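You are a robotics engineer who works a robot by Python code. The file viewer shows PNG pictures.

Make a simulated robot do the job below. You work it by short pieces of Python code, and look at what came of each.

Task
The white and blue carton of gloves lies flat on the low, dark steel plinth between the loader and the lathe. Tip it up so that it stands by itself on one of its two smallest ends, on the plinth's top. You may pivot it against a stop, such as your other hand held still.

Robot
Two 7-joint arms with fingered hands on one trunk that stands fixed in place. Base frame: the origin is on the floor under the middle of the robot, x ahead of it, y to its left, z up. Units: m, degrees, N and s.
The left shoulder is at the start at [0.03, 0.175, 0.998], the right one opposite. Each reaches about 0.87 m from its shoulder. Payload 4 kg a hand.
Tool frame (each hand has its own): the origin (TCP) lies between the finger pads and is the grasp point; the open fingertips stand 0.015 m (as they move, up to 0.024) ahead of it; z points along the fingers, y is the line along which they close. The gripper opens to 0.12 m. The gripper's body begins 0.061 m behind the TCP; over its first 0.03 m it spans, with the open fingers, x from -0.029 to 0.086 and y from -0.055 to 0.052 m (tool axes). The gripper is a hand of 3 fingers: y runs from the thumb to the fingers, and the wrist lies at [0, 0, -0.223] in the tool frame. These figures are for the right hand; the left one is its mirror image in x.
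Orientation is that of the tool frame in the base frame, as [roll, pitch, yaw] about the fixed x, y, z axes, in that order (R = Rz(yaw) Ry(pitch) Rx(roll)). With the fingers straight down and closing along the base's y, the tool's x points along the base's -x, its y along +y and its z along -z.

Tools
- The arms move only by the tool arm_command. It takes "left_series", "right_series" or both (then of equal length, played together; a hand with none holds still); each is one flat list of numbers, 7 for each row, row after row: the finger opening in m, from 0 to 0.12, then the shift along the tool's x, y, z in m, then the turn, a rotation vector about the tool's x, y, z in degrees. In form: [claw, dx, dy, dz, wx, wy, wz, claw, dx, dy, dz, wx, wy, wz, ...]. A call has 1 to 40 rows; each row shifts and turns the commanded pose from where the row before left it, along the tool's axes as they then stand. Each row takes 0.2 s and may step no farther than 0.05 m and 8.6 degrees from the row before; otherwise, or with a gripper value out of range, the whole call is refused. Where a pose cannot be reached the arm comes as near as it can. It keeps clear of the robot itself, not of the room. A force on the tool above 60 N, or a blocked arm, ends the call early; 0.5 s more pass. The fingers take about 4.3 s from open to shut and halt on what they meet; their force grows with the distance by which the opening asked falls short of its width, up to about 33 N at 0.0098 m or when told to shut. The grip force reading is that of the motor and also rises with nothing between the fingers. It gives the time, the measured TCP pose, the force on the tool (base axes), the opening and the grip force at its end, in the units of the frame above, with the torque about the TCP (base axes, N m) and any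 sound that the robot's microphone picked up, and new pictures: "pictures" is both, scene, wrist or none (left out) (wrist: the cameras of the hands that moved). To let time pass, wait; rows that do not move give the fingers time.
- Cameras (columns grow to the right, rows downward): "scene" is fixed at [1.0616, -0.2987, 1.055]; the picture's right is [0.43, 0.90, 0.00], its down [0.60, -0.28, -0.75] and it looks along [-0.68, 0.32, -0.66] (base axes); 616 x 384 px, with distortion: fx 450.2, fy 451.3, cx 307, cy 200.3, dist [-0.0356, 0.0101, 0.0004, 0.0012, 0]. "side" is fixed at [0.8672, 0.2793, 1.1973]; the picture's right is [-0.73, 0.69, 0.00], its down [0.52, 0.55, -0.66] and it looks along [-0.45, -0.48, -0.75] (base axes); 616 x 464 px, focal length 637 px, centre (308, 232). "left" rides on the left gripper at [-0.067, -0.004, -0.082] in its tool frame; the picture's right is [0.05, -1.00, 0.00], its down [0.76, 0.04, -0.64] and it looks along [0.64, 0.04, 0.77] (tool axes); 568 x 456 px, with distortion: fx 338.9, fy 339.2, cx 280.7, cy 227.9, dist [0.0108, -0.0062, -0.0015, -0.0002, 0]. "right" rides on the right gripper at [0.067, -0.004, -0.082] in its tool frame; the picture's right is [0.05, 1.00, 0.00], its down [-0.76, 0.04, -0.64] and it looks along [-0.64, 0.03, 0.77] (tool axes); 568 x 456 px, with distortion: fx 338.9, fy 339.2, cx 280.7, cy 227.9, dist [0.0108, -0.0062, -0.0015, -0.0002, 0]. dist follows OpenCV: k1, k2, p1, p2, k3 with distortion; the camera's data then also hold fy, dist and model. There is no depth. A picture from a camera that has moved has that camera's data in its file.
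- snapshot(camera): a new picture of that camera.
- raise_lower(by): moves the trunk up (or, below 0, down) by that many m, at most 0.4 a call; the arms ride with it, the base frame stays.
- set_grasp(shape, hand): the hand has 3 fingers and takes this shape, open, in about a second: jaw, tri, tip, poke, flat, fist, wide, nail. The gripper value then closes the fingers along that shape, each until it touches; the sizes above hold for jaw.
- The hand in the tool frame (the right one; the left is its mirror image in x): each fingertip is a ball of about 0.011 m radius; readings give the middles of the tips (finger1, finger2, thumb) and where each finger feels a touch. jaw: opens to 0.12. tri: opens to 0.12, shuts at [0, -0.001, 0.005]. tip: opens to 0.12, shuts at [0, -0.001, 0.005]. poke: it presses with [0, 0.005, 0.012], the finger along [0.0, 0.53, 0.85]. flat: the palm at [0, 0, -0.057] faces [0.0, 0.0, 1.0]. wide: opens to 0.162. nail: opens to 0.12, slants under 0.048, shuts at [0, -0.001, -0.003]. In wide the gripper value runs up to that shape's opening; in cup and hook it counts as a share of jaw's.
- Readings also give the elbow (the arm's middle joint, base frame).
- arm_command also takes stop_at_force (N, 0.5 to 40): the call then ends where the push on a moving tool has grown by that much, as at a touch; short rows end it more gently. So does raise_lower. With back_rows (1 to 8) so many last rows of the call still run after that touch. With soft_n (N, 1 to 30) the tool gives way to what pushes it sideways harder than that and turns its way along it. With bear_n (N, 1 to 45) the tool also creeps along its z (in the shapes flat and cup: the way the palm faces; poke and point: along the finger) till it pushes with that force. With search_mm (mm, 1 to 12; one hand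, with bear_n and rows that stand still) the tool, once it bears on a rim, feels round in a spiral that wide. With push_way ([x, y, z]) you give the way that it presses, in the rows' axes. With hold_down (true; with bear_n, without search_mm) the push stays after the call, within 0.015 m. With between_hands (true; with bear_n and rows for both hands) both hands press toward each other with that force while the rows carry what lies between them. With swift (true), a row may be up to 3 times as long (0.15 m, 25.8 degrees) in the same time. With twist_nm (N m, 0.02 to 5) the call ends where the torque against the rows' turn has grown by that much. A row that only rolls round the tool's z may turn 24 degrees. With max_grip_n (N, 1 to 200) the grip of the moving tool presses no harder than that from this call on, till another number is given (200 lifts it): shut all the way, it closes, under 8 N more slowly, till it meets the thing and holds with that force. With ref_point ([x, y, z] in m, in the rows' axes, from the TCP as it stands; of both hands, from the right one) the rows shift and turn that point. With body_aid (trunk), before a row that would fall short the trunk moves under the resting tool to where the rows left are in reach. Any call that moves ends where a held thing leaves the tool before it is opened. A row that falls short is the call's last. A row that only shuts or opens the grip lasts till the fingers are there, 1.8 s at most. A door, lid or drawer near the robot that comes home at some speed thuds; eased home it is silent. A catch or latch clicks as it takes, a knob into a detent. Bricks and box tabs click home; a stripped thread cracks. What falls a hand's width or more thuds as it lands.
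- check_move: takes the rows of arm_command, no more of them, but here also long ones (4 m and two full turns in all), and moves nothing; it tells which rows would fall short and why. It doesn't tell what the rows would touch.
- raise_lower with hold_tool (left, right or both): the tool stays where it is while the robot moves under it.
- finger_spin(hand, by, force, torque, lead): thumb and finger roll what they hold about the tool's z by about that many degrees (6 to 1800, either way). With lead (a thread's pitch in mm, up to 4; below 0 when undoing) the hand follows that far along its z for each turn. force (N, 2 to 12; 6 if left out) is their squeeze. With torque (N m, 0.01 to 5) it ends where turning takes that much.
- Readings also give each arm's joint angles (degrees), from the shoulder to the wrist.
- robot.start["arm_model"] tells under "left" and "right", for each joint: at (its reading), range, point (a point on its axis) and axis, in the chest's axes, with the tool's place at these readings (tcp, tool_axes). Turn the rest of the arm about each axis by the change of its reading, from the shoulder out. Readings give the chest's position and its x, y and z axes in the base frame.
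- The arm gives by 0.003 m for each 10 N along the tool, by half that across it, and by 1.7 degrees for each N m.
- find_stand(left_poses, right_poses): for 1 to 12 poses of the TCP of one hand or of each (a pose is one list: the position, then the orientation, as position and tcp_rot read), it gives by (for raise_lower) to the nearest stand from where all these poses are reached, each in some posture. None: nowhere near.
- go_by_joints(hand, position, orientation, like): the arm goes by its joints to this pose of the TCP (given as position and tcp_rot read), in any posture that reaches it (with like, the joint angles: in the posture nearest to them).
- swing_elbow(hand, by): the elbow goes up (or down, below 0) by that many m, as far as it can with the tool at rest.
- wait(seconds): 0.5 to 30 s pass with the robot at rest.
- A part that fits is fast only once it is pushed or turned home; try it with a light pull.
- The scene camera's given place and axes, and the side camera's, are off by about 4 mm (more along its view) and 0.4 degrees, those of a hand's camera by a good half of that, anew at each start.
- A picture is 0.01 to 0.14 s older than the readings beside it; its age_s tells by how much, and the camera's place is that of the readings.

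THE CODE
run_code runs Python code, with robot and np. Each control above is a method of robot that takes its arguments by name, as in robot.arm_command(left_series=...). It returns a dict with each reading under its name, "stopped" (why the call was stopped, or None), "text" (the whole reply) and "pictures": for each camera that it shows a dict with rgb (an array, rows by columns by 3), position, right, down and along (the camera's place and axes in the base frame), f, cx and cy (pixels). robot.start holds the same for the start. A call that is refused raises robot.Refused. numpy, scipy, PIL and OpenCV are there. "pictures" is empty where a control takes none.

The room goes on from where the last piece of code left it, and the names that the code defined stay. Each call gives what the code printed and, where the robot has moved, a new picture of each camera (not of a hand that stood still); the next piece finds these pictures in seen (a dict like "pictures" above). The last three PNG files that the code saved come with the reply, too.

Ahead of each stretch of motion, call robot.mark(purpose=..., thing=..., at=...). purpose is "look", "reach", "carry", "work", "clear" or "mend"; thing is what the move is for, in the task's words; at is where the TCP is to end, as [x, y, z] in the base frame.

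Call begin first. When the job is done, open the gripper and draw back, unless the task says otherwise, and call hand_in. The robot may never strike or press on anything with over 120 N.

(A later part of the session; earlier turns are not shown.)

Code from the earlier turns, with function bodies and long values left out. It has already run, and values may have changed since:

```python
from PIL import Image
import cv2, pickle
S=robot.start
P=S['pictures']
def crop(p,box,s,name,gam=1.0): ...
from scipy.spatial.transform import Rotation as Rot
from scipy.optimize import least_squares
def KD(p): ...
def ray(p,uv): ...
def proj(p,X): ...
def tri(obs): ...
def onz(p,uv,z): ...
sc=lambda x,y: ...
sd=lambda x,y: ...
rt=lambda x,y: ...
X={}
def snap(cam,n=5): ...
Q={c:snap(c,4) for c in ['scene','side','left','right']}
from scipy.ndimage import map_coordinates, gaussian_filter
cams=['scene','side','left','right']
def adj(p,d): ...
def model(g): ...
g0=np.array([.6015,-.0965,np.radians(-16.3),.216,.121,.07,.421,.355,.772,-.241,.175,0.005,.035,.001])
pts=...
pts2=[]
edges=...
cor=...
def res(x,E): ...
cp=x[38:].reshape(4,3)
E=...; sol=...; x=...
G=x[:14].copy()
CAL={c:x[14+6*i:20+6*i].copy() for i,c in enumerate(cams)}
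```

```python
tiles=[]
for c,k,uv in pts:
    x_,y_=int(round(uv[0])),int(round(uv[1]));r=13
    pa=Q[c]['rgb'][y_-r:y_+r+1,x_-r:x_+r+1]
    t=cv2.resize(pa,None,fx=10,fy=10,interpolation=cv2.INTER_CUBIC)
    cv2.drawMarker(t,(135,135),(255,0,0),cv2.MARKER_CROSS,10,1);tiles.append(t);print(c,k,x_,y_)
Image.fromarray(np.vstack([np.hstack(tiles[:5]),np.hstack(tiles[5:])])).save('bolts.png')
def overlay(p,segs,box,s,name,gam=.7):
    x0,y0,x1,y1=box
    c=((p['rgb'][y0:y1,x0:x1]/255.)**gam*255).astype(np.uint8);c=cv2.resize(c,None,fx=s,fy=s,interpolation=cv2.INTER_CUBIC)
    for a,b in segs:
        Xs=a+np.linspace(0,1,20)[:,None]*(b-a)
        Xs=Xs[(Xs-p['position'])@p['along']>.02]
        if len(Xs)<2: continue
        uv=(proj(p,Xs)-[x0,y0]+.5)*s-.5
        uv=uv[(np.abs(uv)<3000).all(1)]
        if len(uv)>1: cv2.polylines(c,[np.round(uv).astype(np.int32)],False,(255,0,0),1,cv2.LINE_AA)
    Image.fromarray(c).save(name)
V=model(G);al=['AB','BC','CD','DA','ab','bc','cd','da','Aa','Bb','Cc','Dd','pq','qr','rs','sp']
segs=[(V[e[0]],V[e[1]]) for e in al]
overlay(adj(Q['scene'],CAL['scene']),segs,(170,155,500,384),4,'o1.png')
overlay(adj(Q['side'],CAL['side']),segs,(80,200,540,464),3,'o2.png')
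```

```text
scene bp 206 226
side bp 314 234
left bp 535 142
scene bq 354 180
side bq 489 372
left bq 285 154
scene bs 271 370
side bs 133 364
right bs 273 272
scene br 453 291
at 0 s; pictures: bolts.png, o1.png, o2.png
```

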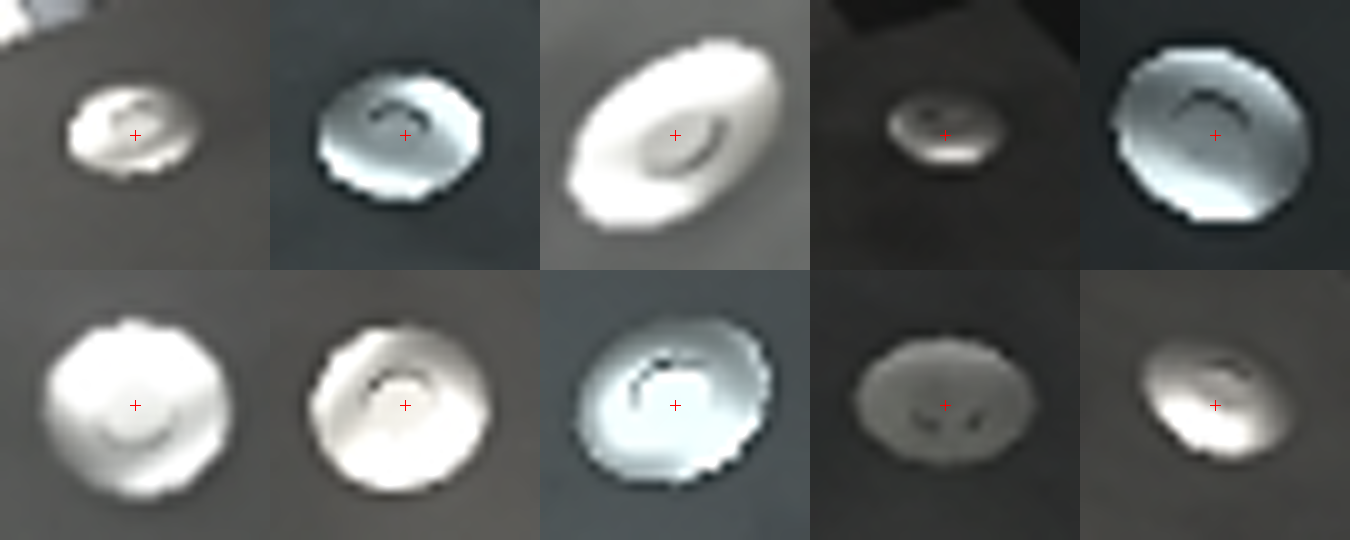

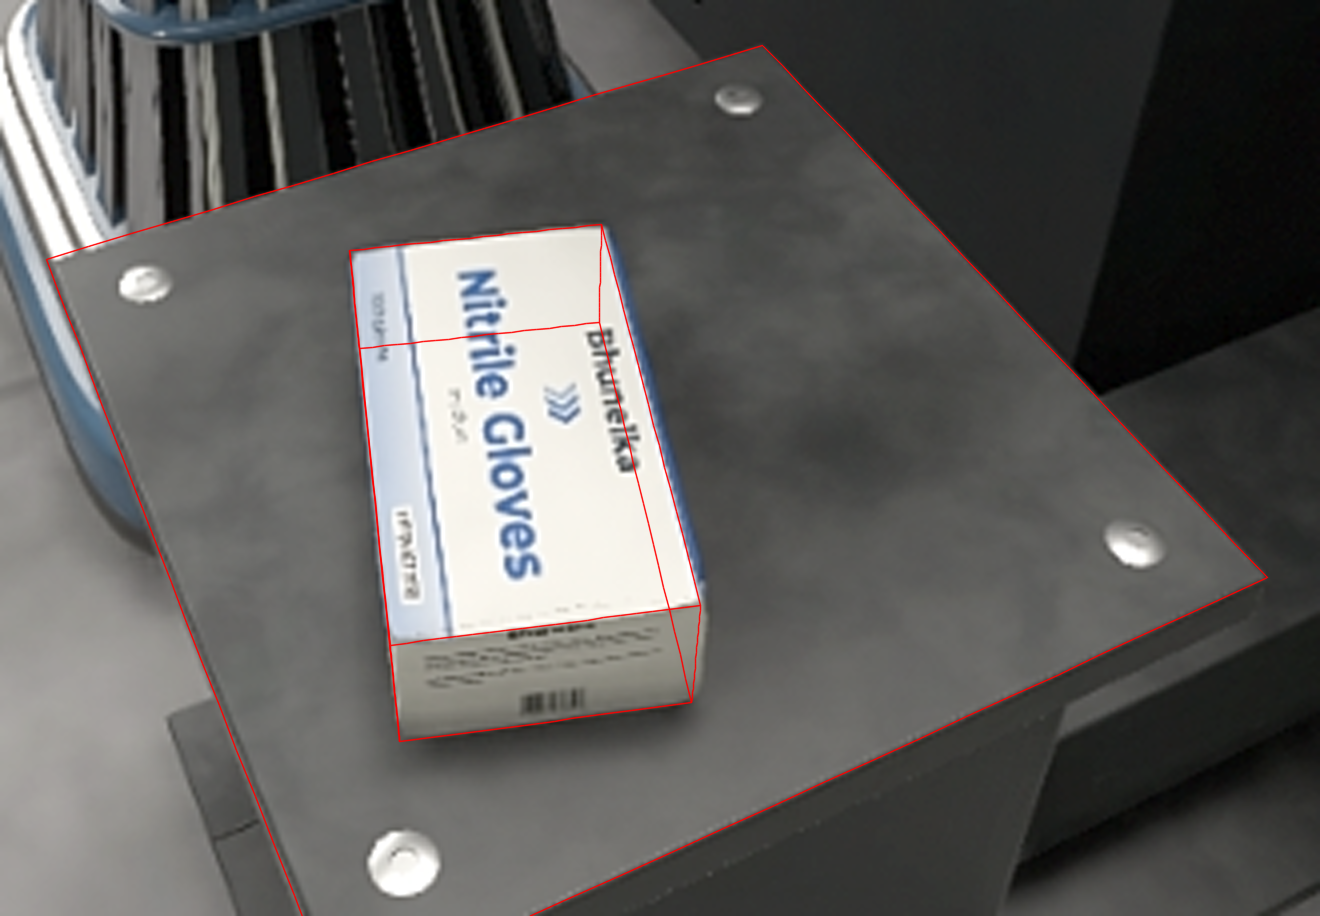

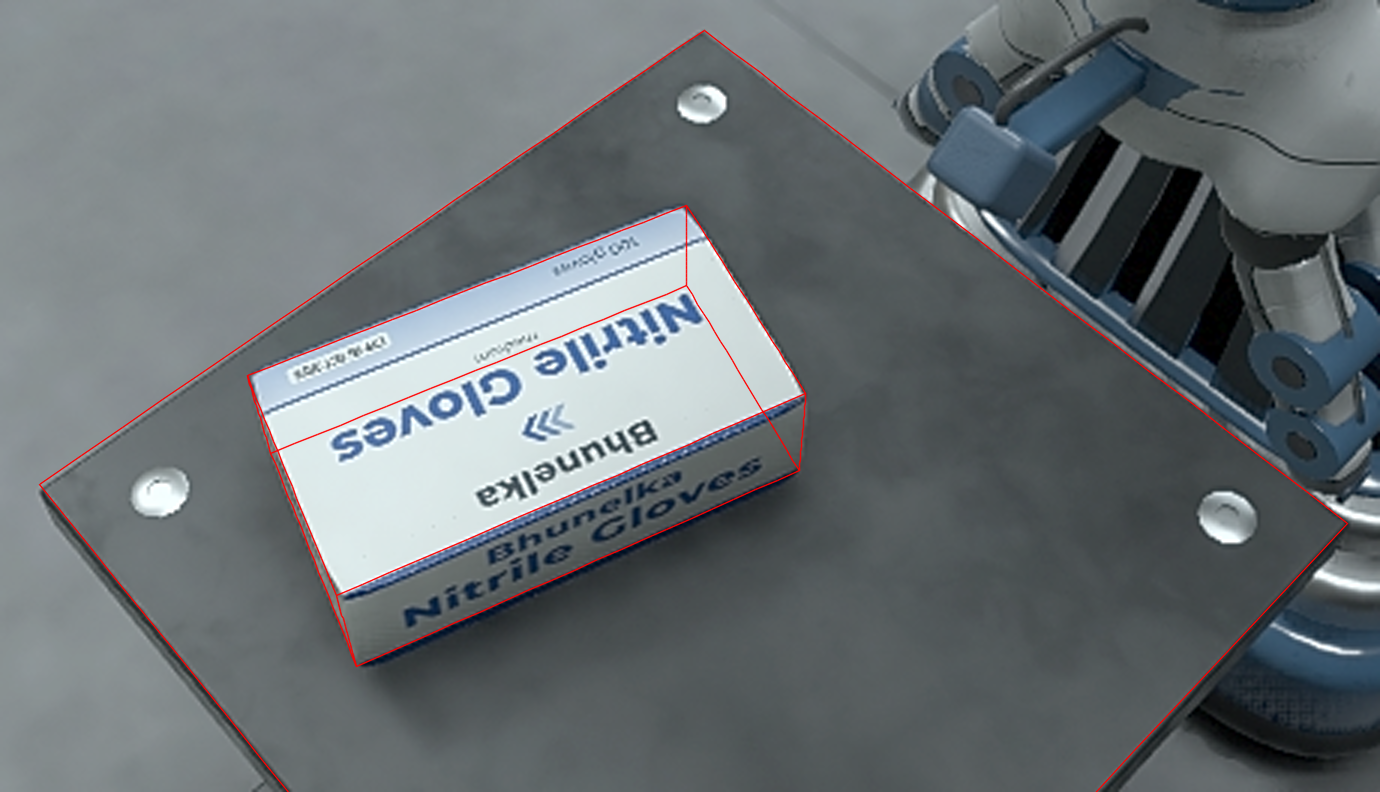

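```python
pts2=[('scene','bp',(205.9,225.5)),('side','bp',(313.7,234.1)),('left','bp',(534.9,141.9)),('scene','bq',(354.1,179.4)),('side','bq',(488.7,372.0)),('left','bq',(285.3,154.3)),('scene','bs',(270.5,370.3)),('side','bs',(133,363.5)),('right','bs',(273,271.6)),('scene','br',(453.2,290.5))]
pts2=[(c,k,np.array(uv)) for c,k,uv in pts2]
good={'scene':['AB','DA','cd','pq','qr','rs'],'side':['AB','DA','sp'],'left':['AB','pq'],'right':['AB','ab','CD']}
E2=[e for e in E if e[1] in good[e[0]]]
r7=lambda x,y,x0,y0,s=7:[x0+(x+.5)/s-.5,y0+(y+.5)/s-.5]
E2.append(('right','BC',np.array([r7(1120,492,235,215),r7(1040,575,235,215),rt(860,440)[1]])))
E2.append(('right','da',np.array([r7(2,462,335,90),r7(140,208,335,90),r7(490,2,235,215),r7(410,165,235,215)])))
E2.append(('left','bc',np.array([r7(220,2,395,0,6),r7(112,235,395,0,6)])))
E2.append(('left','DA',np.array([r7(1036,258,395,0,6),r7(870,490,395,0,6)])))
sol=least_squares(res,x,args=(E2,),x_scale=.01,loss='soft_l1');x=sol.x
print(x[:14],np.degrees(x[2]),sol.cost);print(x[38:].reshape(4,3))
print(x[14:38].reshape(4,6))
G=x[:14].copy();CAL={c:x[14+6*i:20+6*i].copy() for i,c in enumerate(cams)}

AM=S['arm_model']
def fk(hand,q,chest=np.array([0,0,.998])):
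    m=AM[hand];R=np.eye(3);t=np.zeros(3);ps=[]
    for i in range(7):
        p=np.array(m['point'][i]);a=np.array(m['axis'][i]);ps.append(R@p+t+chest)
        Ri=Rot.from_rotvec(a/np.linalg.norm(a)*np.radians(q[i]-m['at'][i])).as_matrix()
        t=R@(p-Ri@p)+t;R=R@Ri
    return R@np.array(m['tcp'])+t+chest,R@np.array(m['tool_axes']).T,np.array(ps)
print(fk('left',S['left_joint angles']))
Z=np.array([0,0,1.])
def Rtool(yaw,dip):
    u=np.array([np.cos(np.radians(yaw)),np.sin(np.radians(yaw)),0]);w=np.cross(Z,u)
    z=np.cos(np.radians(dip))*u-np.sin(np.radians(dip))*Z
    return np.array([np.cross(w,z),w,z]).T
def eul(R):return list(Rot.from_matrix(R).as_euler('xyz',degrees=True))
def pose(r,h):return np.array(r[h+'_position']),Rot.from_euler('xyz',r[h+'_tcp_rot'],degrees=True).as_matrix()
def rows(p0,R0,poses,claw):
    out=[]
    for i,(p,R) in enumerate(poses):
        c=claw[i] if hasattr(claw,'__len__') else claw
        out+=[float(c)]+list(map(float,R0.T@(p-p0)))+list(map(float,Rot.from_matrix(R0.T@R).as_rotvec(degrees=True)));p0,R0=p,R
    return out
def slerp(R0,R1,s):return R0@Rot.from_rotvec(s*Rot.from_matrix(R0.T@R1).as_rotvec()).as_matrix()
```

```text
[ 0.5986 -0.0954 -0.2974  0.2133  0.1209  0.065   0.4278  0.3523  0.7706 -0.2404  0.1784 -0.003   0.0386  0.0001] -17.03803897019135 12.460124113556315
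[[ 0.4814 -0.121   0.493 ]
 [ 0.5157 -0.0083  0.4936]
 [ 0.716  -0.0704  0.4938]
 [ 0.6819 -0.1828  0.4923]]
[[-0.0031 -0.0009 -0.0001  0.0014  0.0026 -0.0072]
 [-0.0034  0.0005  0.0007 -0.001   0.0034 -0.0033]
 [ 0.0011  0.0027 -0.0001  0.      0.0024  0.0022]
 [ 0.001  -0.0026 -0.0002 -0.0016  0.      0.    ]]
(array([0.5528, 0.1372, 0.779 ]), array([[-1.    ,  0.0008,  0.0024],
       [ 0.0008,  1.    ,  0.    ],
       [-0.0024,  0.    , -1.    ]]), array([[0.0296, 0.1202, 0.8479],
       [0.0295, 0.175 , 0.9982],
       [0.1059, 0.1785, 1.0624],
       [0.3071, 0.181 , 1.1852],
       [0.4026, 0.1683, 1.144 ],
       [0.5522, 0.1372, 1.0016],
       [0.5524, 0.1373, 0.9316]]))
at 0 s; pictures: none, as the robot has not moved
```

```python
c0=np.array([G[0],G[1],G[6]]);YAW=np.degrees(G[2]);L,W,H=G[3:6];z0=G[6]
def uw(yaw):
    u=np.array([np.cos(np.radians(yaw)),np.sin(np.radians(yaw)),0]);return u,np.cross(Z,u)
u,w=uw(YAW)
# option 1: pivot on the near edge
for h in ['right','left']:
  for a,dip in [(.125,90),(.107,88)]:
    e=c0-L/2*u;pg=e+a*u+H/2*Z;Rg=Rtool(YAW,dip)
    ps=[(pg-.07*Rg[:,2],Rg)]+[(e+Rot.from_rotvec(-w*np.radians(t)).apply(pg-e),Rtool(YAW,dip-t)) for t in range(0,91,15)]
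    ps.append((ps[-1][0]-.06*ps[-1][1][:,2],ps[-1][1]))
    print('opt1',h,a,dip,robot.check_move(**{h+'_series':rows(*pose(S,h),ps,.12)})['text'])
# option 2: lift the near end, far edge slides
for dip in [20,30]:
    a=.028;pg=c0-(L/2-a)*u+H/2*Z;Rg=Rtool(YAW,dip)
    ps=[(pg-.06*Rg[:,2]+.03*Z,Rg)]
    for t in range(0,91,15):
        p=pg.copy();p[2]=z0+(L-a)*np.sin(np.radians(t))+H/2*np.cos(np.radians(t));ps.append((p,Rtool(YAW,dip+t)))
    ps.append((ps[-1][0]+.08*Z,ps[-1][1]))
    print('opt2',dip,pg,robot.check_move(left_series=rows(*pose(S,'left'),ps,.12)))
```

```text
opt1 right 0.125 90 right hand would fall short: row 2, 9 (row 2: the arm is stretched; short by 0.054 m and 0.0 degrees; no clear posture reaches the last pose from here; it does with the tool turned by [3.0, 10.0, -11.0] degrees about the base axes; with body_aid the robot looks for a place from which the rows are in reach)
right fingertips at the last pose, as now bent (base frame): [[0.434, 0.029, 0.538], [0.434, 0.029, 0.568], [0.39, -0.106, 0.553]]
opt1 right 0.107 88 right hand would fall short: row 2, 8, 9 (row 2: the arm is stretched; short by 0.008 m and 0.0 degrees; no clear posture reaches the last pose from here; it does with the tool turned by [3.0, 10.0, -11.0] degrees about the base axes; with body_aid the robot looks for a place from which the rows are in reach)
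right fingertips at the last pose, as now bent (base frame): [[0.434, 0.029, 0.519], [0.433, 0.029, 0.549], [0.39, -0.106, 0.534]]
opt1 left 0.125 90 left hand would fall short: row 1, 2, 3, 9 (row 1: the arm is stretched; short by 0.073 m and 3.0 degrees; no clear posture reaches the last pose from here; it does with the tool turned by [0.0, 0.0, -15.0] degrees about the base axes; with body_aid the robot looks for a place from which the rows are in reach)
left fingertips at the last pose, as now bent (base frame): [[0.434, 0.029, 0.569], [0.434, 0.029, 0.539], [0.39, -0.107, 0.554]]
opt1 left 0.107 88 left hand would fall short: row 1, 2, 3, 9 (row 1: the arm is stretched; short by 0.035 m and 2.0 degrees; no clear posture reaches the last pose from here; it does with the tool turned by [0.0, 0.0, -15.0] degrees about the base axes; with body_aid the robot looks for a place from which the rows are in reach)
left fingertips at the last pose, as now bent (base frame): [[0.433, 0.03, 0.549], [0.434, 0.029, 0.519], [0.39, -0.107, 0.535]]
opt2 20 [ 0.5234 -0.0723  0.4604] {'stopped': None, 'text': 'every row is in reach\nleft fingertips at the last pose, as now bent (base frame): [[0.556, -0.008, 0.684], [0.529, 0.0, 0.695], [0.502, -0.141, 0.692]]', 'every row is in reach': '', 'left fingertips at the last pose, as now bent (base frame)': [[0.556, -0.008, 0.684], [0.529, 0.0, 0.695], [0.502, -0.141, 0.692]], 'pictures': {}}
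opt2 30 [ 0.5234 -0.0723  0.4604] {'stopped': None, 'text': 'left hand would fall short: row 8, 9 (row 8: the arm is stretched; short by 0.003 m and 12.0 degrees; no clear posture reaches the last pose from here; it does with the tool turned by [-9.0, -29.0, 0.0] degrees about the base axes; with body_aid the robot looks for a place from which the rows are in reach)\nleft fingertips at the last pose, as now bent (base frame): [[0.554, -0.007, 0.682], [0.53, 0.0, 0.697], [0.501, -0.141, 0.692]]', 'left hand would fall short': 'row 8, 9 (row 8: the arm is stretched; short by 0.003 m and 12.0 degrees; no clear posture reaches the last pose from here; it does with the tool turned by [-9.0, -29.0, 0.0] degrees about the base axes; with body_aid the robot looks for a place from which the rows are in reach)', 'left fingertips at the last pose, as now bent (base frame)': [[0.554, -0.007, 0.682], [0.53, 0.0, 0.697], [0.501, -0.141, 0.692]], 'pictures': {}}
at 0 s; pictures: scene, side
```

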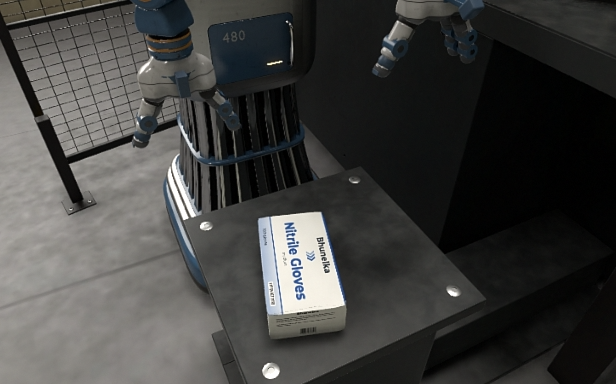

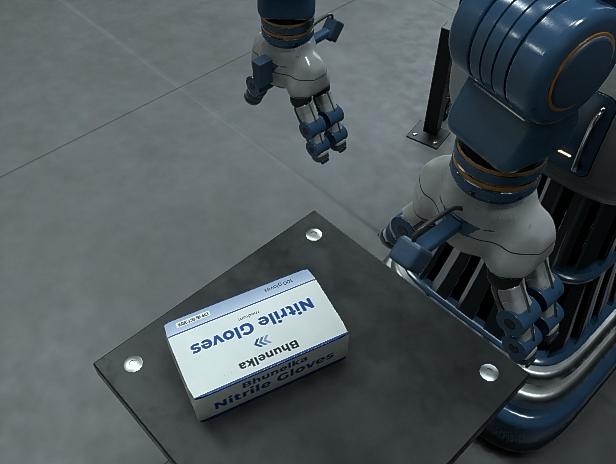

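```python
crop(Q['scene'],(120,40,255,160),8,'h1.png',0.6)
crop(Q['scene'],(360,0,500,90),8,'h2.png',0.6)
crop(Q['side'],(370,190,580,375),5,'h3.png',0.6)
for uv in [(494,40),(616,95),(490,3),(616,58)]:
    o,v=ray(Q['scene'],np.array(uv,float));print([o+v*(y-o[1])/v[1] for y in (.38,.414)])
```

```text
[array([0.4567, 0.38  , 0.7261]), array([0.4264, 0.414 , 0.7096])]
[array([0.7125, 0.38  , 0.735 ]), array([0.695, 0.414, 0.719])]
[array([0.4244, 0.38  , 0.7848]), array([0.3924, 0.414 , 0.7713])]
[array([0.6885, 0.38  , 0.7834]), array([0.6698, 0.414 , 0.7698])]
at 0 s; pictures: h1.png, h2.png, h3.png
```

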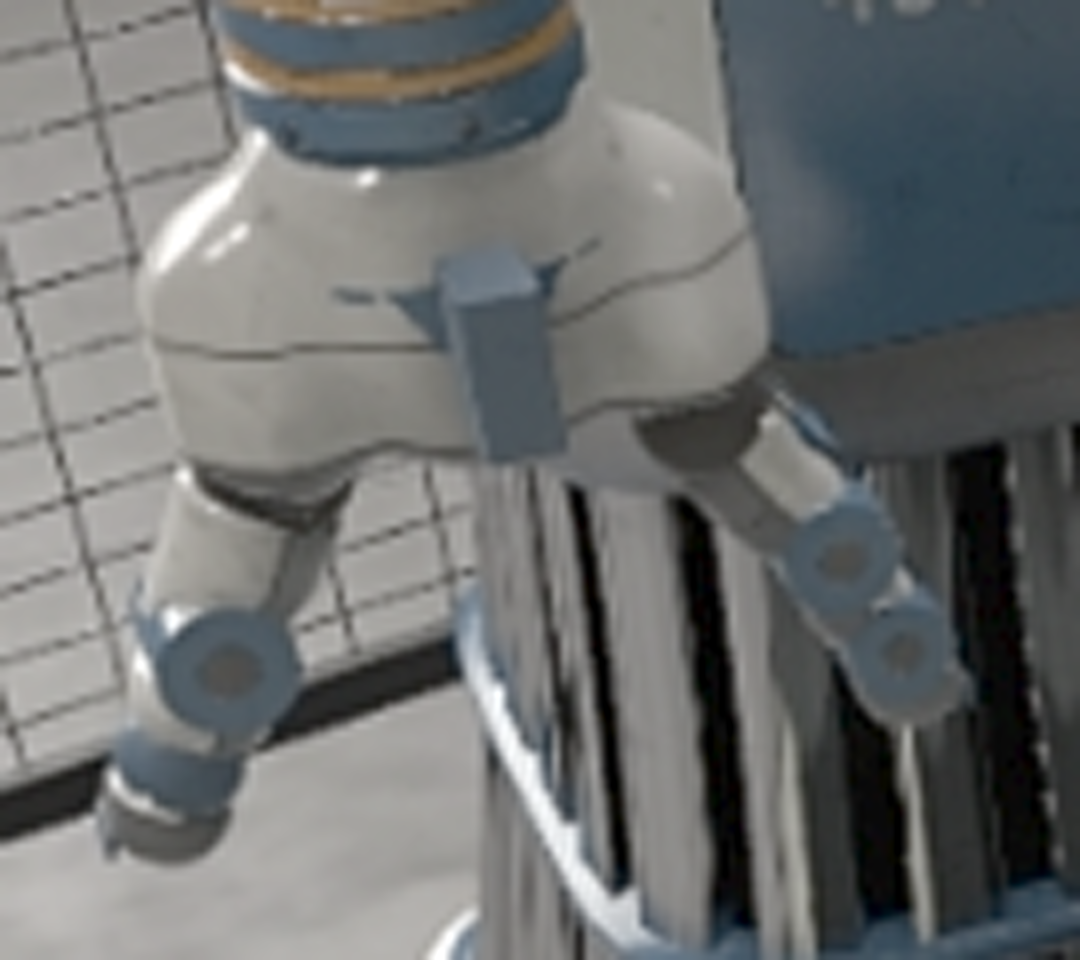

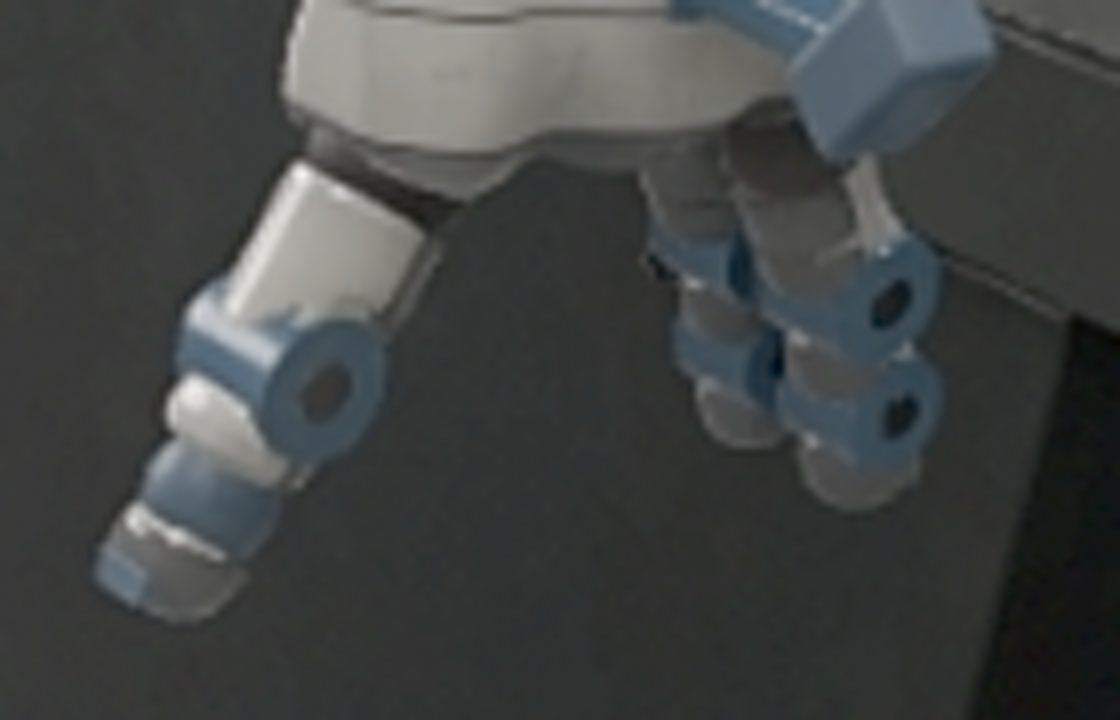

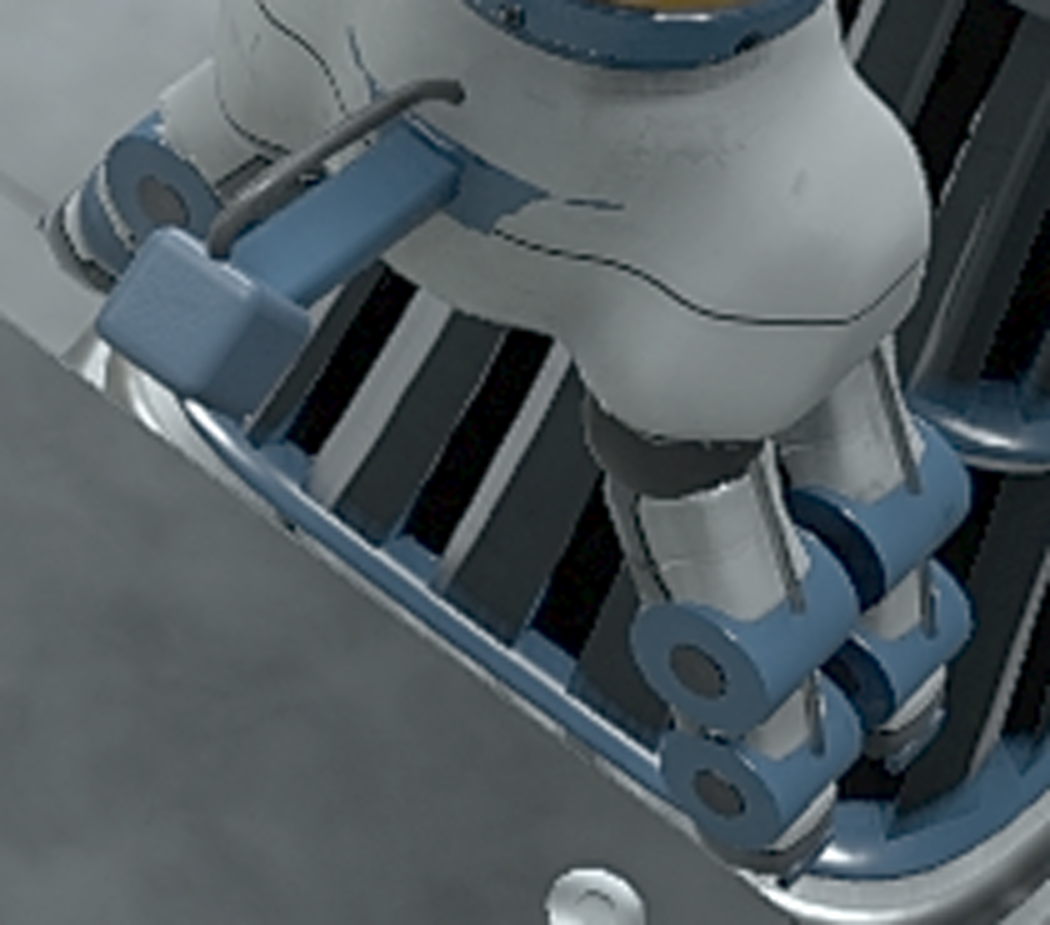

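```python
CS=adj(Q['scene'],CAL['scene']);CD=adj(Q['side'],CAL['side'])
pl,Rl=pose(S,'left');pr,Rr=pose(S,'right')
for n,a,b in [('thumbIP',(326,391),(162,200)),('PIP',(890,300),(697,669)),('DIP',(901,412),(718,792))]:
    Xj,e=tri([(CS,np.array(r7(*a,360,0,8))),(CD,np.array(r7(*b,370,190,5)))]);print(n,Rl.T@(Xj-pl),e)
def onplane(p,uv,p0,n):
    o,v=ray(p,np.array(uv,float));return o+v*((p0-o)@n)/(v@n)
for n,a,xx in [('thumbIP',(230,671),-.014),('thumb tip',(165,805),0),('PIP',(841,556),-.028),('DIP',(902,650),-.027),('tip',(912,672),-.015)]:
    print(n,Rr.T@(onplane(CS,r7(*a,120,40,8),pr+xx*Rr[:,0],Rr[:,0])-pr))
for n,a,xx in [('thumb tip',(178,555),0),('tip',(858,452),-.015),('thumb base',(385,170),0)]:
    print(n,Rl.T@(onplane(CS,r7(*a,360,0,8),pl+xx*Rl[:,0],Rl[:,0])-pl))
```

```text
thumbIP [-0.0142 -0.0556 -0.0283] [array([-0.2, -0.2]), array([-0.1,  0.4])]
PIP [-0.0282  0.0584 -0.0301] [array([0.1, 0.1]), array([ 0. , -0.3])]
DIP [-0.0277  0.0682 -0.0071] [array([0. , 0.1]), array([ 0. , -0.2])]
thumbIP [-0.014  -0.0562 -0.0279]
thumb tip [-0.     -0.0732  0.0046]
PIP [-0.028   0.0565 -0.0304]
DIP [-0.027   0.0663 -0.0067]
tip [-0.015   0.071   0.0061]
thumb tip [-0.     -0.0726  0.0048]
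tip [-0.015   0.0726  0.0062]
thumb base [ 0.    -0.038 -0.059]
at 0 s; pictures: none, as the robot has not moved
```

```python
SG={'left':1,'right':-1}
def Rhand(h,yaw=YAW,gam=22,e=45):
    s=SG[h];u,w=uw(yaw);g=np.radians(gam);e=np.radians(e)
    y=np.cos(g)*u+s*np.sin(g)*w
    z=np.cos(e)*(np.sin(g)*u-s*np.cos(g)*w)-np.sin(e)*Z
    return np.array([np.cross(y,z),y,z]).T
OPEN=.085
TIP={'left':np.array([-.015,.0535,.010]),'right':np.array([.015,.0535,.010])}
S_END,HC=.028,.044
T0=c0-(L/2-S_END)*u+HC*Z
def handpts(h,op):
    s=-SG[h];k=op/2+.011;pts=[]
    for xx in(-.015,.015):
        for t in np.linspace(0,1,5):pts.append([xx,.04+(k-.04)*t,-.065+.075*t,.013-.002*t])
    for t in np.linspace(0,1,5):pts.append([0,-.038-(k-.038)*t,-.059+.067*t,.014-.002*t])
    for xx in(-.015,.015):
        for yy in(-.038,0,.038):pts.append([xx,yy,-.075,.018])
    pts+=[[s*.07,-.004,-.085,.02],[-s*.045,0,-.085,.02],[0,0,-.15,.045],[0,0,-.223,.07]]
    return np.array(pts)
def clear(h,p,R,op):
    hp=handpts(h,op);Xw=p+hp[:,:3]@R.T
    loc=np.c_[(Xw-c0)@u,(Xw-c0)@w,Xw[:,2]-z0-H/2]
    d=np.linalg.norm(np.maximum(np.abs(loc)-[L/2,W/2,H/2],0),axis=1)-hp[:,3]
    return d.min(),(Xw[:,2]-hp[:,3]-z0).min(),Xw,hp[:,3]
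def ease(n,r=.25):
    t=(np.arange(n)+.5)/n;v=np.minimum(1,np.minimum(t,1-t)/r);return np.cumsum(v)/v.sum()
N=26;APP={};CL=list(np.maximum(OPEN,.12-.004*np.arange(1,N+1)))
for h in SG:
    p0,R0=pose(S,h);R1=Rhand(h);p1=T0+SG[h]*(W/2+.011+.016)*w+.010*Z-R1@TIP[h]
    pc=p1+.09*Z+SG[h]*.03*w
    sr=np.r_[ease(N-3),1,1,1]
    APP[h]=[((1-s)**2*p0+2*s*(1-s)*pc+s*s*p1,slerp(R0,R1,q)) for s,q in zip(ease(N,.3),sr)]
    print(h,p1,eul(R1))
for i in range(0,N):
    a=clear('left',*APP['left'][i],CL[i]);b=clear('right',*APP['right'][i],CL[i])
    dd=(np.linalg.norm(a[2][:,None]-b[2][None],axis=2)-a[3][:,None]-b[3][None]).min()
    if i%2:print(i,np.round([a[0],a[1],b[0],b[1],dd],3),a[2][-1],b[2][-1])
ser={h+'_series':rows(*pose(S,h),APP[h],CL) for h in SG}
print(robot.check_move(**ser)['text'])
A_=L-S_END
def tippose(h,T,dyaw,phi):
    Rb=Rot.from_euler('z',dyaw,degrees=True).as_matrix()@Rot.from_rotvec(w*np.radians(phi)).as_matrix()
    R=Rb@Rhand(h);return T+SG[h]*(W/2+.010)*(Rb@w)-R@TIP[h],R
for fin,dy,ph in [((.585,-.06),15,42),((.57,-.075),8,30),((.56,-.083),0,25),((.53,-.072),0,42)]:
    full={}
    for h in SG:
        uf,_=uw(YAW+dy);Tf=np.array([*fin,z0+A_])
        ex=[tippose(h,T0,0,0),tippose(h,T0+.09*Z,dy/2,0),tippose(h,Tf-.083*uf,dy,ph-25),tippose(h,Tf,dy,ph)]
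        ex.append((ex[-1][0]+SG[h]*.04*np.cross(Z,uf)+.03*Z-.02*uf,ex[-1][1]))
        full[h+'_series']=rows(*pose(S,h),APP[h]+ex,OPEN)
    print(fin,dy,ph,robot.check_move(**full)['text'])
```

```text
left [0.4942 0.0243 0.4783] [np.float64(180.0), np.float64(45.0), np.float64(94.96196102980866)]
right [ 0.4451 -0.136   0.4783] [np.float64(180.0), np.float64(-44.99999999999999), np.float64(50.961961029808634)]
1 [0.271 0.322 0.169 0.23  0.224] [0.5474 0.1371 0.9942] [ 0.4341 -0.2091  0.9017]
3 [0.255 0.302 0.161 0.217 0.215] [0.5355 0.1386 0.9764] [ 0.4388 -0.218   0.8915]
5 [0.228 0.27  0.149 0.197 0.2  ] [0.5176 0.1428 0.9463] [ 0.443  -0.2336  0.873 ]
7 [0.192 0.23  0.129 0.173 0.177] [0.4991 0.1474 0.9048] [ 0.4422 -0.2502  0.8459]
9 [0.154 0.19  0.107 0.148 0.157] [0.4843 0.1526 0.8599] [ 0.4357 -0.2643  0.8147]
11 [0.121 0.153 0.086 0.125 0.147] [0.4743 0.1593 0.8161] [ 0.4237 -0.2752  0.7825]
13 [0.094 0.12  0.065 0.105 0.146] [0.4692 0.1669 0.7738] [ 0.4073 -0.2817  0.75  ]
15 [0.075 0.091 0.049 0.086 0.151] [0.4689 0.1746 0.7332] [ 0.3877 -0.2826  0.7178]
17 [0.051 0.065 0.032 0.069 0.131] [0.4732 0.1815 0.6951] [ 0.367  -0.2774  0.687 ]
19 [0.03  0.045 0.021 0.047 0.112] [0.4782 0.1843 0.6652] [ 0.3525 -0.2687  0.6623]
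21 [0.02  0.032 0.019 0.032 0.1  ] [0.4811 0.1842 0.647 ] [ 0.3458 -0.2621  0.6465]
23 [0.017 0.024 0.017 0.024 0.095] [0.4808 0.1822 0.6386] [ 0.3456 -0.2593  0.6385]
25 [0.016 0.022 0.016 0.022 0.093] [0.4806 0.1814 0.636 ] [ 0.3458 -0.2585  0.636 ]
every row is in reach
left fingertips at the last pose, as now bent (base frame): [[0.566, 0.016, 0.486], [0.564, 0.037, 0.465], [0.422, 0.016, 0.477]]
right fingertips at the last pose, as now bent (base frame): [[0.509, -0.168, 0.486], [0.495, -0.185, 0.465], [0.391, -0.088, 0.477]]
(0.585, -0.06) 15 42 every row is in reach
left fingertips at the last pose, as now bent (base frame): [[0.583, 0.061, 0.636], [0.563, 0.081, 0.626], [0.473, 0.022, 0.722]]
right fingertips at the last pose, as now bent (base frame): [[0.574, -0.179, 0.637], [0.553, -0.198, 0.627], [0.468, -0.133, 0.721]]
(0.57, -0.075) 8 30 every row is in reach
left fingertips at the last pose, as now bent (base frame): [[0.584, 0.045, 0.64], [0.569, 0.067, 0.625], [0.455, 0.023, 0.7]]
right fingertips at the last pose, as now bent (base frame): [[0.545, -0.192, 0.64], [0.525, -0.208, 0.626], [0.431, -0.131, 0.7]]
(0.56, -0.083) 0 25 every row is in reach
left fingertips at the last pose, as now bent (base frame): [[0.59, 0.034, 0.641], [0.581, 0.057, 0.625], [0.456, 0.031, 0.691]]
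right fingertips at the last pose, as now bent (base frame): [[0.519, -0.195, 0.641], [0.498, -0.209, 0.625], [0.41, -0.117, 0.69]]
(0.53, -0.072) 0 42 every row is in reach
left fingertips at the last pose, as now bent (base frame): [[0.559, 0.045, 0.636], [0.545, 0.07, 0.626], [0.443, 0.037, 0.722]]
right fingertips at the last pose, as now bent (base frame): [[0.488, -0.184, 0.637], [0.463, -0.197, 0.627], [0.398, -0.112, 0.721]]
at 0 s; pictures: scene, side
```

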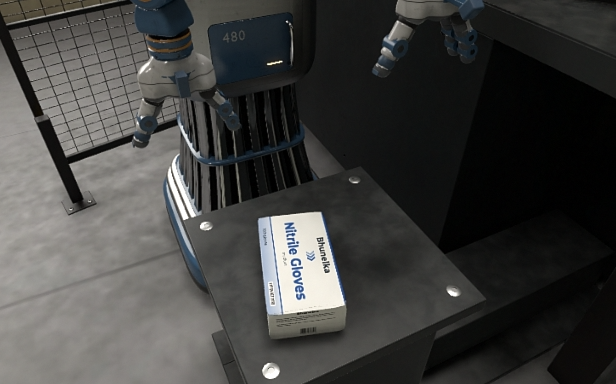

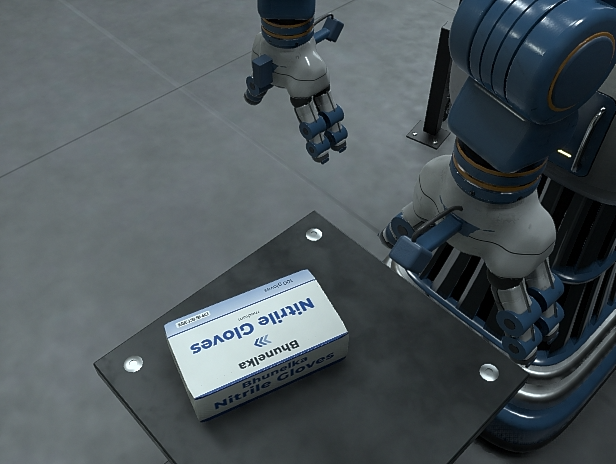

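```python
def ik(h,q,p,R):
    q=np.array(q,float)
    for it in range(12):
        def err(q):
            a,b,_=fk(h,q);return np.r_[p-a,.3*Rot.from_matrix(R@b.T).as_rotvec()]
        e=err(q);J=np.array([(e-err(q+1e-3*np.eye(7)[i]))/1e-3 for i in range(7)]).T
        q+=np.linalg.pinv(J)@e
        if np.linalg.norm(e)<1e-4:break
    return q
mx={}
for h in SG:
    q=S[h+'_joint angles'];el=[]
    for p,R in APP[h]:
        q=ik(h,q,p,R);el.append(fk(h,q)[2][3])
    mx[h]=np.abs(np.array(el)[:,1]).max();print(h,q,el[-1],mx[h])
if mx['left']<.30:
    robot.mark(purpose='reach',thing='carton of gloves',at=[float(v) for v in APP['right'][-1][0]])
    r1=robot.arm_command(**ser,pictures='both');print(r1['text'])
    CMD={h:APP[h][-1] for h in SG}
```

```text
left [ 42.2241 105.2357  43.746   64.9537 -45.949   33.1961  -0.1677] [0.2791 0.3176 0.8265] 0.34026894158444765
right [ 60.2167  92.3974  30.2713  94.2961 -12.5983  -5.5373 -14.5878] [ 0.2099 -0.4211  0.8606] 0.4279054141819488
at 0 s; pictures: none, as the robot has not moved
```

```python
p0,R0=pose(S,'left');p1,R1=APP['left'][-1]
w0=p0-.223*R0[:,2];w1=p1-.223*R1[:,2];wc=np.array([.605,.155,.78])
APP['left']=[]
for s,q in zip(ease(N,.3),sr):
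    R=slerp(R0,R1,q);APP['left'].append(((1-s)**2*w0+2*s*(1-s)*wc+s*s*w1+.223*R[:,2],R))
mn=[]
for i in range(N):
    a=clear('left',*APP['left'][i],CL[i]);b=clear('right',*APP['right'][i],CL[i])
    mn.append([a[0],a[1],b[0],b[1],(np.linalg.norm(a[2][:,None]-b[2][None],axis=2)-a[3][:,None]-b[3][None]).min()])
mn=np.min(mn,0);print(mn)
q=S['left_joint angles'];el=[]
for p,R in APP['left']:
    q=ik('left',q,p,R);el.append(fk('left',q)[2][3])
el=np.array(el);print(el[::3],el[-1])
ser={h+'_series':rows(*pose(S,h),APP[h],CL) for h in SG}
ck=robot.check_move(**ser)['text'];print(ck)
if el[:,1].max()<.322 and mn.min()>.014 and ck.startswith('every row'):
    robot.mark(purpose='reach',thing='carton of gloves',at=[float(v) for v in APP['right'][-1][0]])
    r1=robot.arm_command(**ser,pictures='both');print(r1['text'])
    CMD={h:APP[h][-1] for h in SG}
```

```text
[0.016  0.0218 0.016  0.0218 0.093 ]
[[0.3083 0.1809 1.1835]
 [0.3188 0.1879 1.1662]
 [0.3374 0.2063 1.126 ]
 [0.3522 0.2318 1.0671]
 [0.3535 0.2594 1.0042]
 [0.3409 0.2839 0.9411]
 [0.3184 0.3012 0.8854]
 [0.3002 0.3095 0.8542]
 [0.2929 0.3123 0.8437]] [0.2924 0.3125 0.843 ]
every row is in reach
left fingertips at the last pose, as now bent (base frame): [[0.566, 0.016, 0.486], [0.564, 0.037, 0.465], [0.422, 0.016, 0.477]]
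right fingertips at the last pose, as now bent (base frame): [[0.509, -0.168, 0.486], [0.495, -0.185, 0.465], [0.391, -0.088, 0.477]]
time: 6.0
left_position: [0.4937, 0.0225, 0.48]
left_tcp_rot: [-179.9, 45.0, 95.0]
left_contact_force: [-1.2, -0.2, 0.3]
left_moment: [-0.01, 0.02, 0.02]
left_opening: 0.0845
left_gripper_force: 0.1
left_shape: jaw
left_fingertips: [[-0.0147, 0.0522, 0.0054], [0.0155, 0.0516, 0.0045], [-0.0004, -0.0541, 0.0023]]
left_joint angles: [38.8, 102.3, 37.1, 65.1, -32.6, 30.1, -7.2]
left_elbow: [0.2937, 0.3119, 0.8452]
right_position: [0.4465, -0.1369, 0.4879]
right_tcp_rot: [175.9, -46.5, 52.9]
right_contact_force: [-4.7, -4.0, 24.7]
right_moment: [-0.39, -1.53, -0.34]
right_opening: 0.0863
right_gripper_force: 0.0
right_shape: jaw
right_fingertips: [[0.0246, 0.0548, 0.0035], [-0.0153, 0.0534, 0.0046], [0.0005, -0.0545, 0.0041]]
right_touch: [[0.0202, 0.0567, 0.0172], [-0.0079, 0.0554, 0.017], -]
right_joint angles: [62.7, 92.7, 31.9, 96.8, -14.5, -8.6, -16.4]
right_elbow: [0.1988, -0.4279, 0.8588]
left joints allow a turn about the tool's z of: [180.0, -230.0]
right joints allow a turn about the tool's z of: [300.0, -290.0]
trunk travel left (down, up): [-0.059, 0.481]
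chest position: [-0.002, 0.0003, 0.9985]
chest axes: [[1.0, -0.0001, 0.0016], [0.0001, 1.0, -0.0002], [-0.0016, 0.0002, 1.0]]
at 6 s; pictures: scene, right, left, side
```

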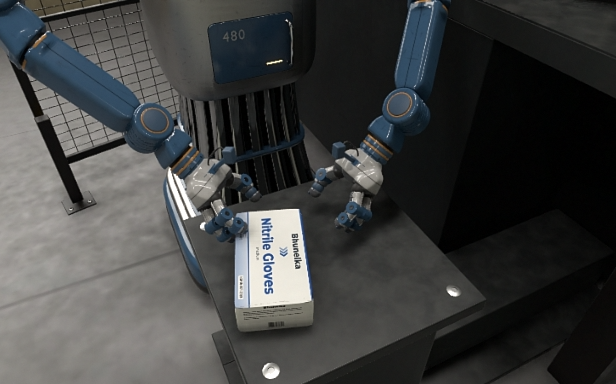

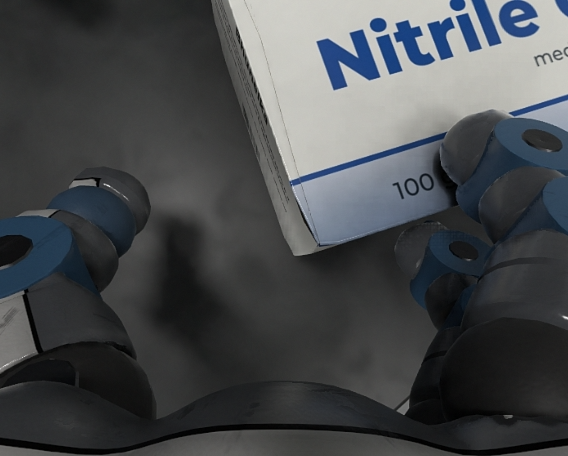

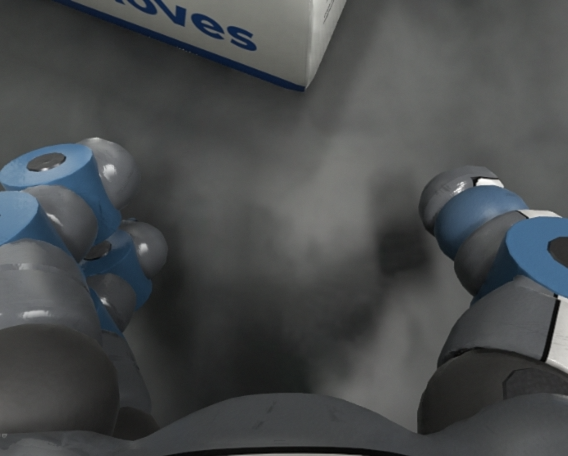

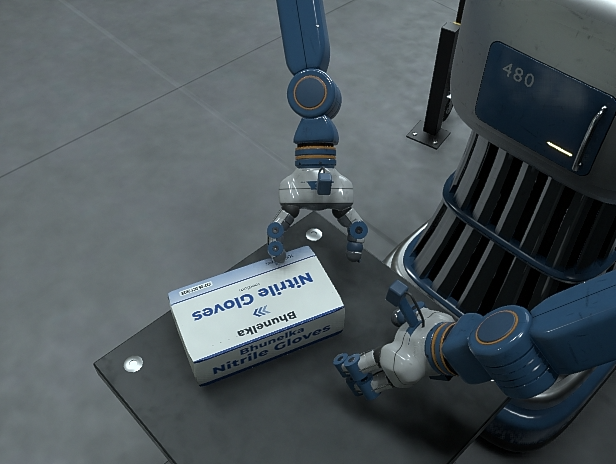

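```python
Q1={c:snap(c,2) for c in cams}
crop(Q1['scene'],(200,180,350,350),6,'c_scene.png',0.7)
crop(Q1['side'],(150,220,370,400),5,'c_side.png',0.7)
crop(Q1['right'],(190,0,568,330),3,'c_right.png',0.7)
```

```text
at 6 s; pictures: c_scene.png, c_side.png, c_right.png
```

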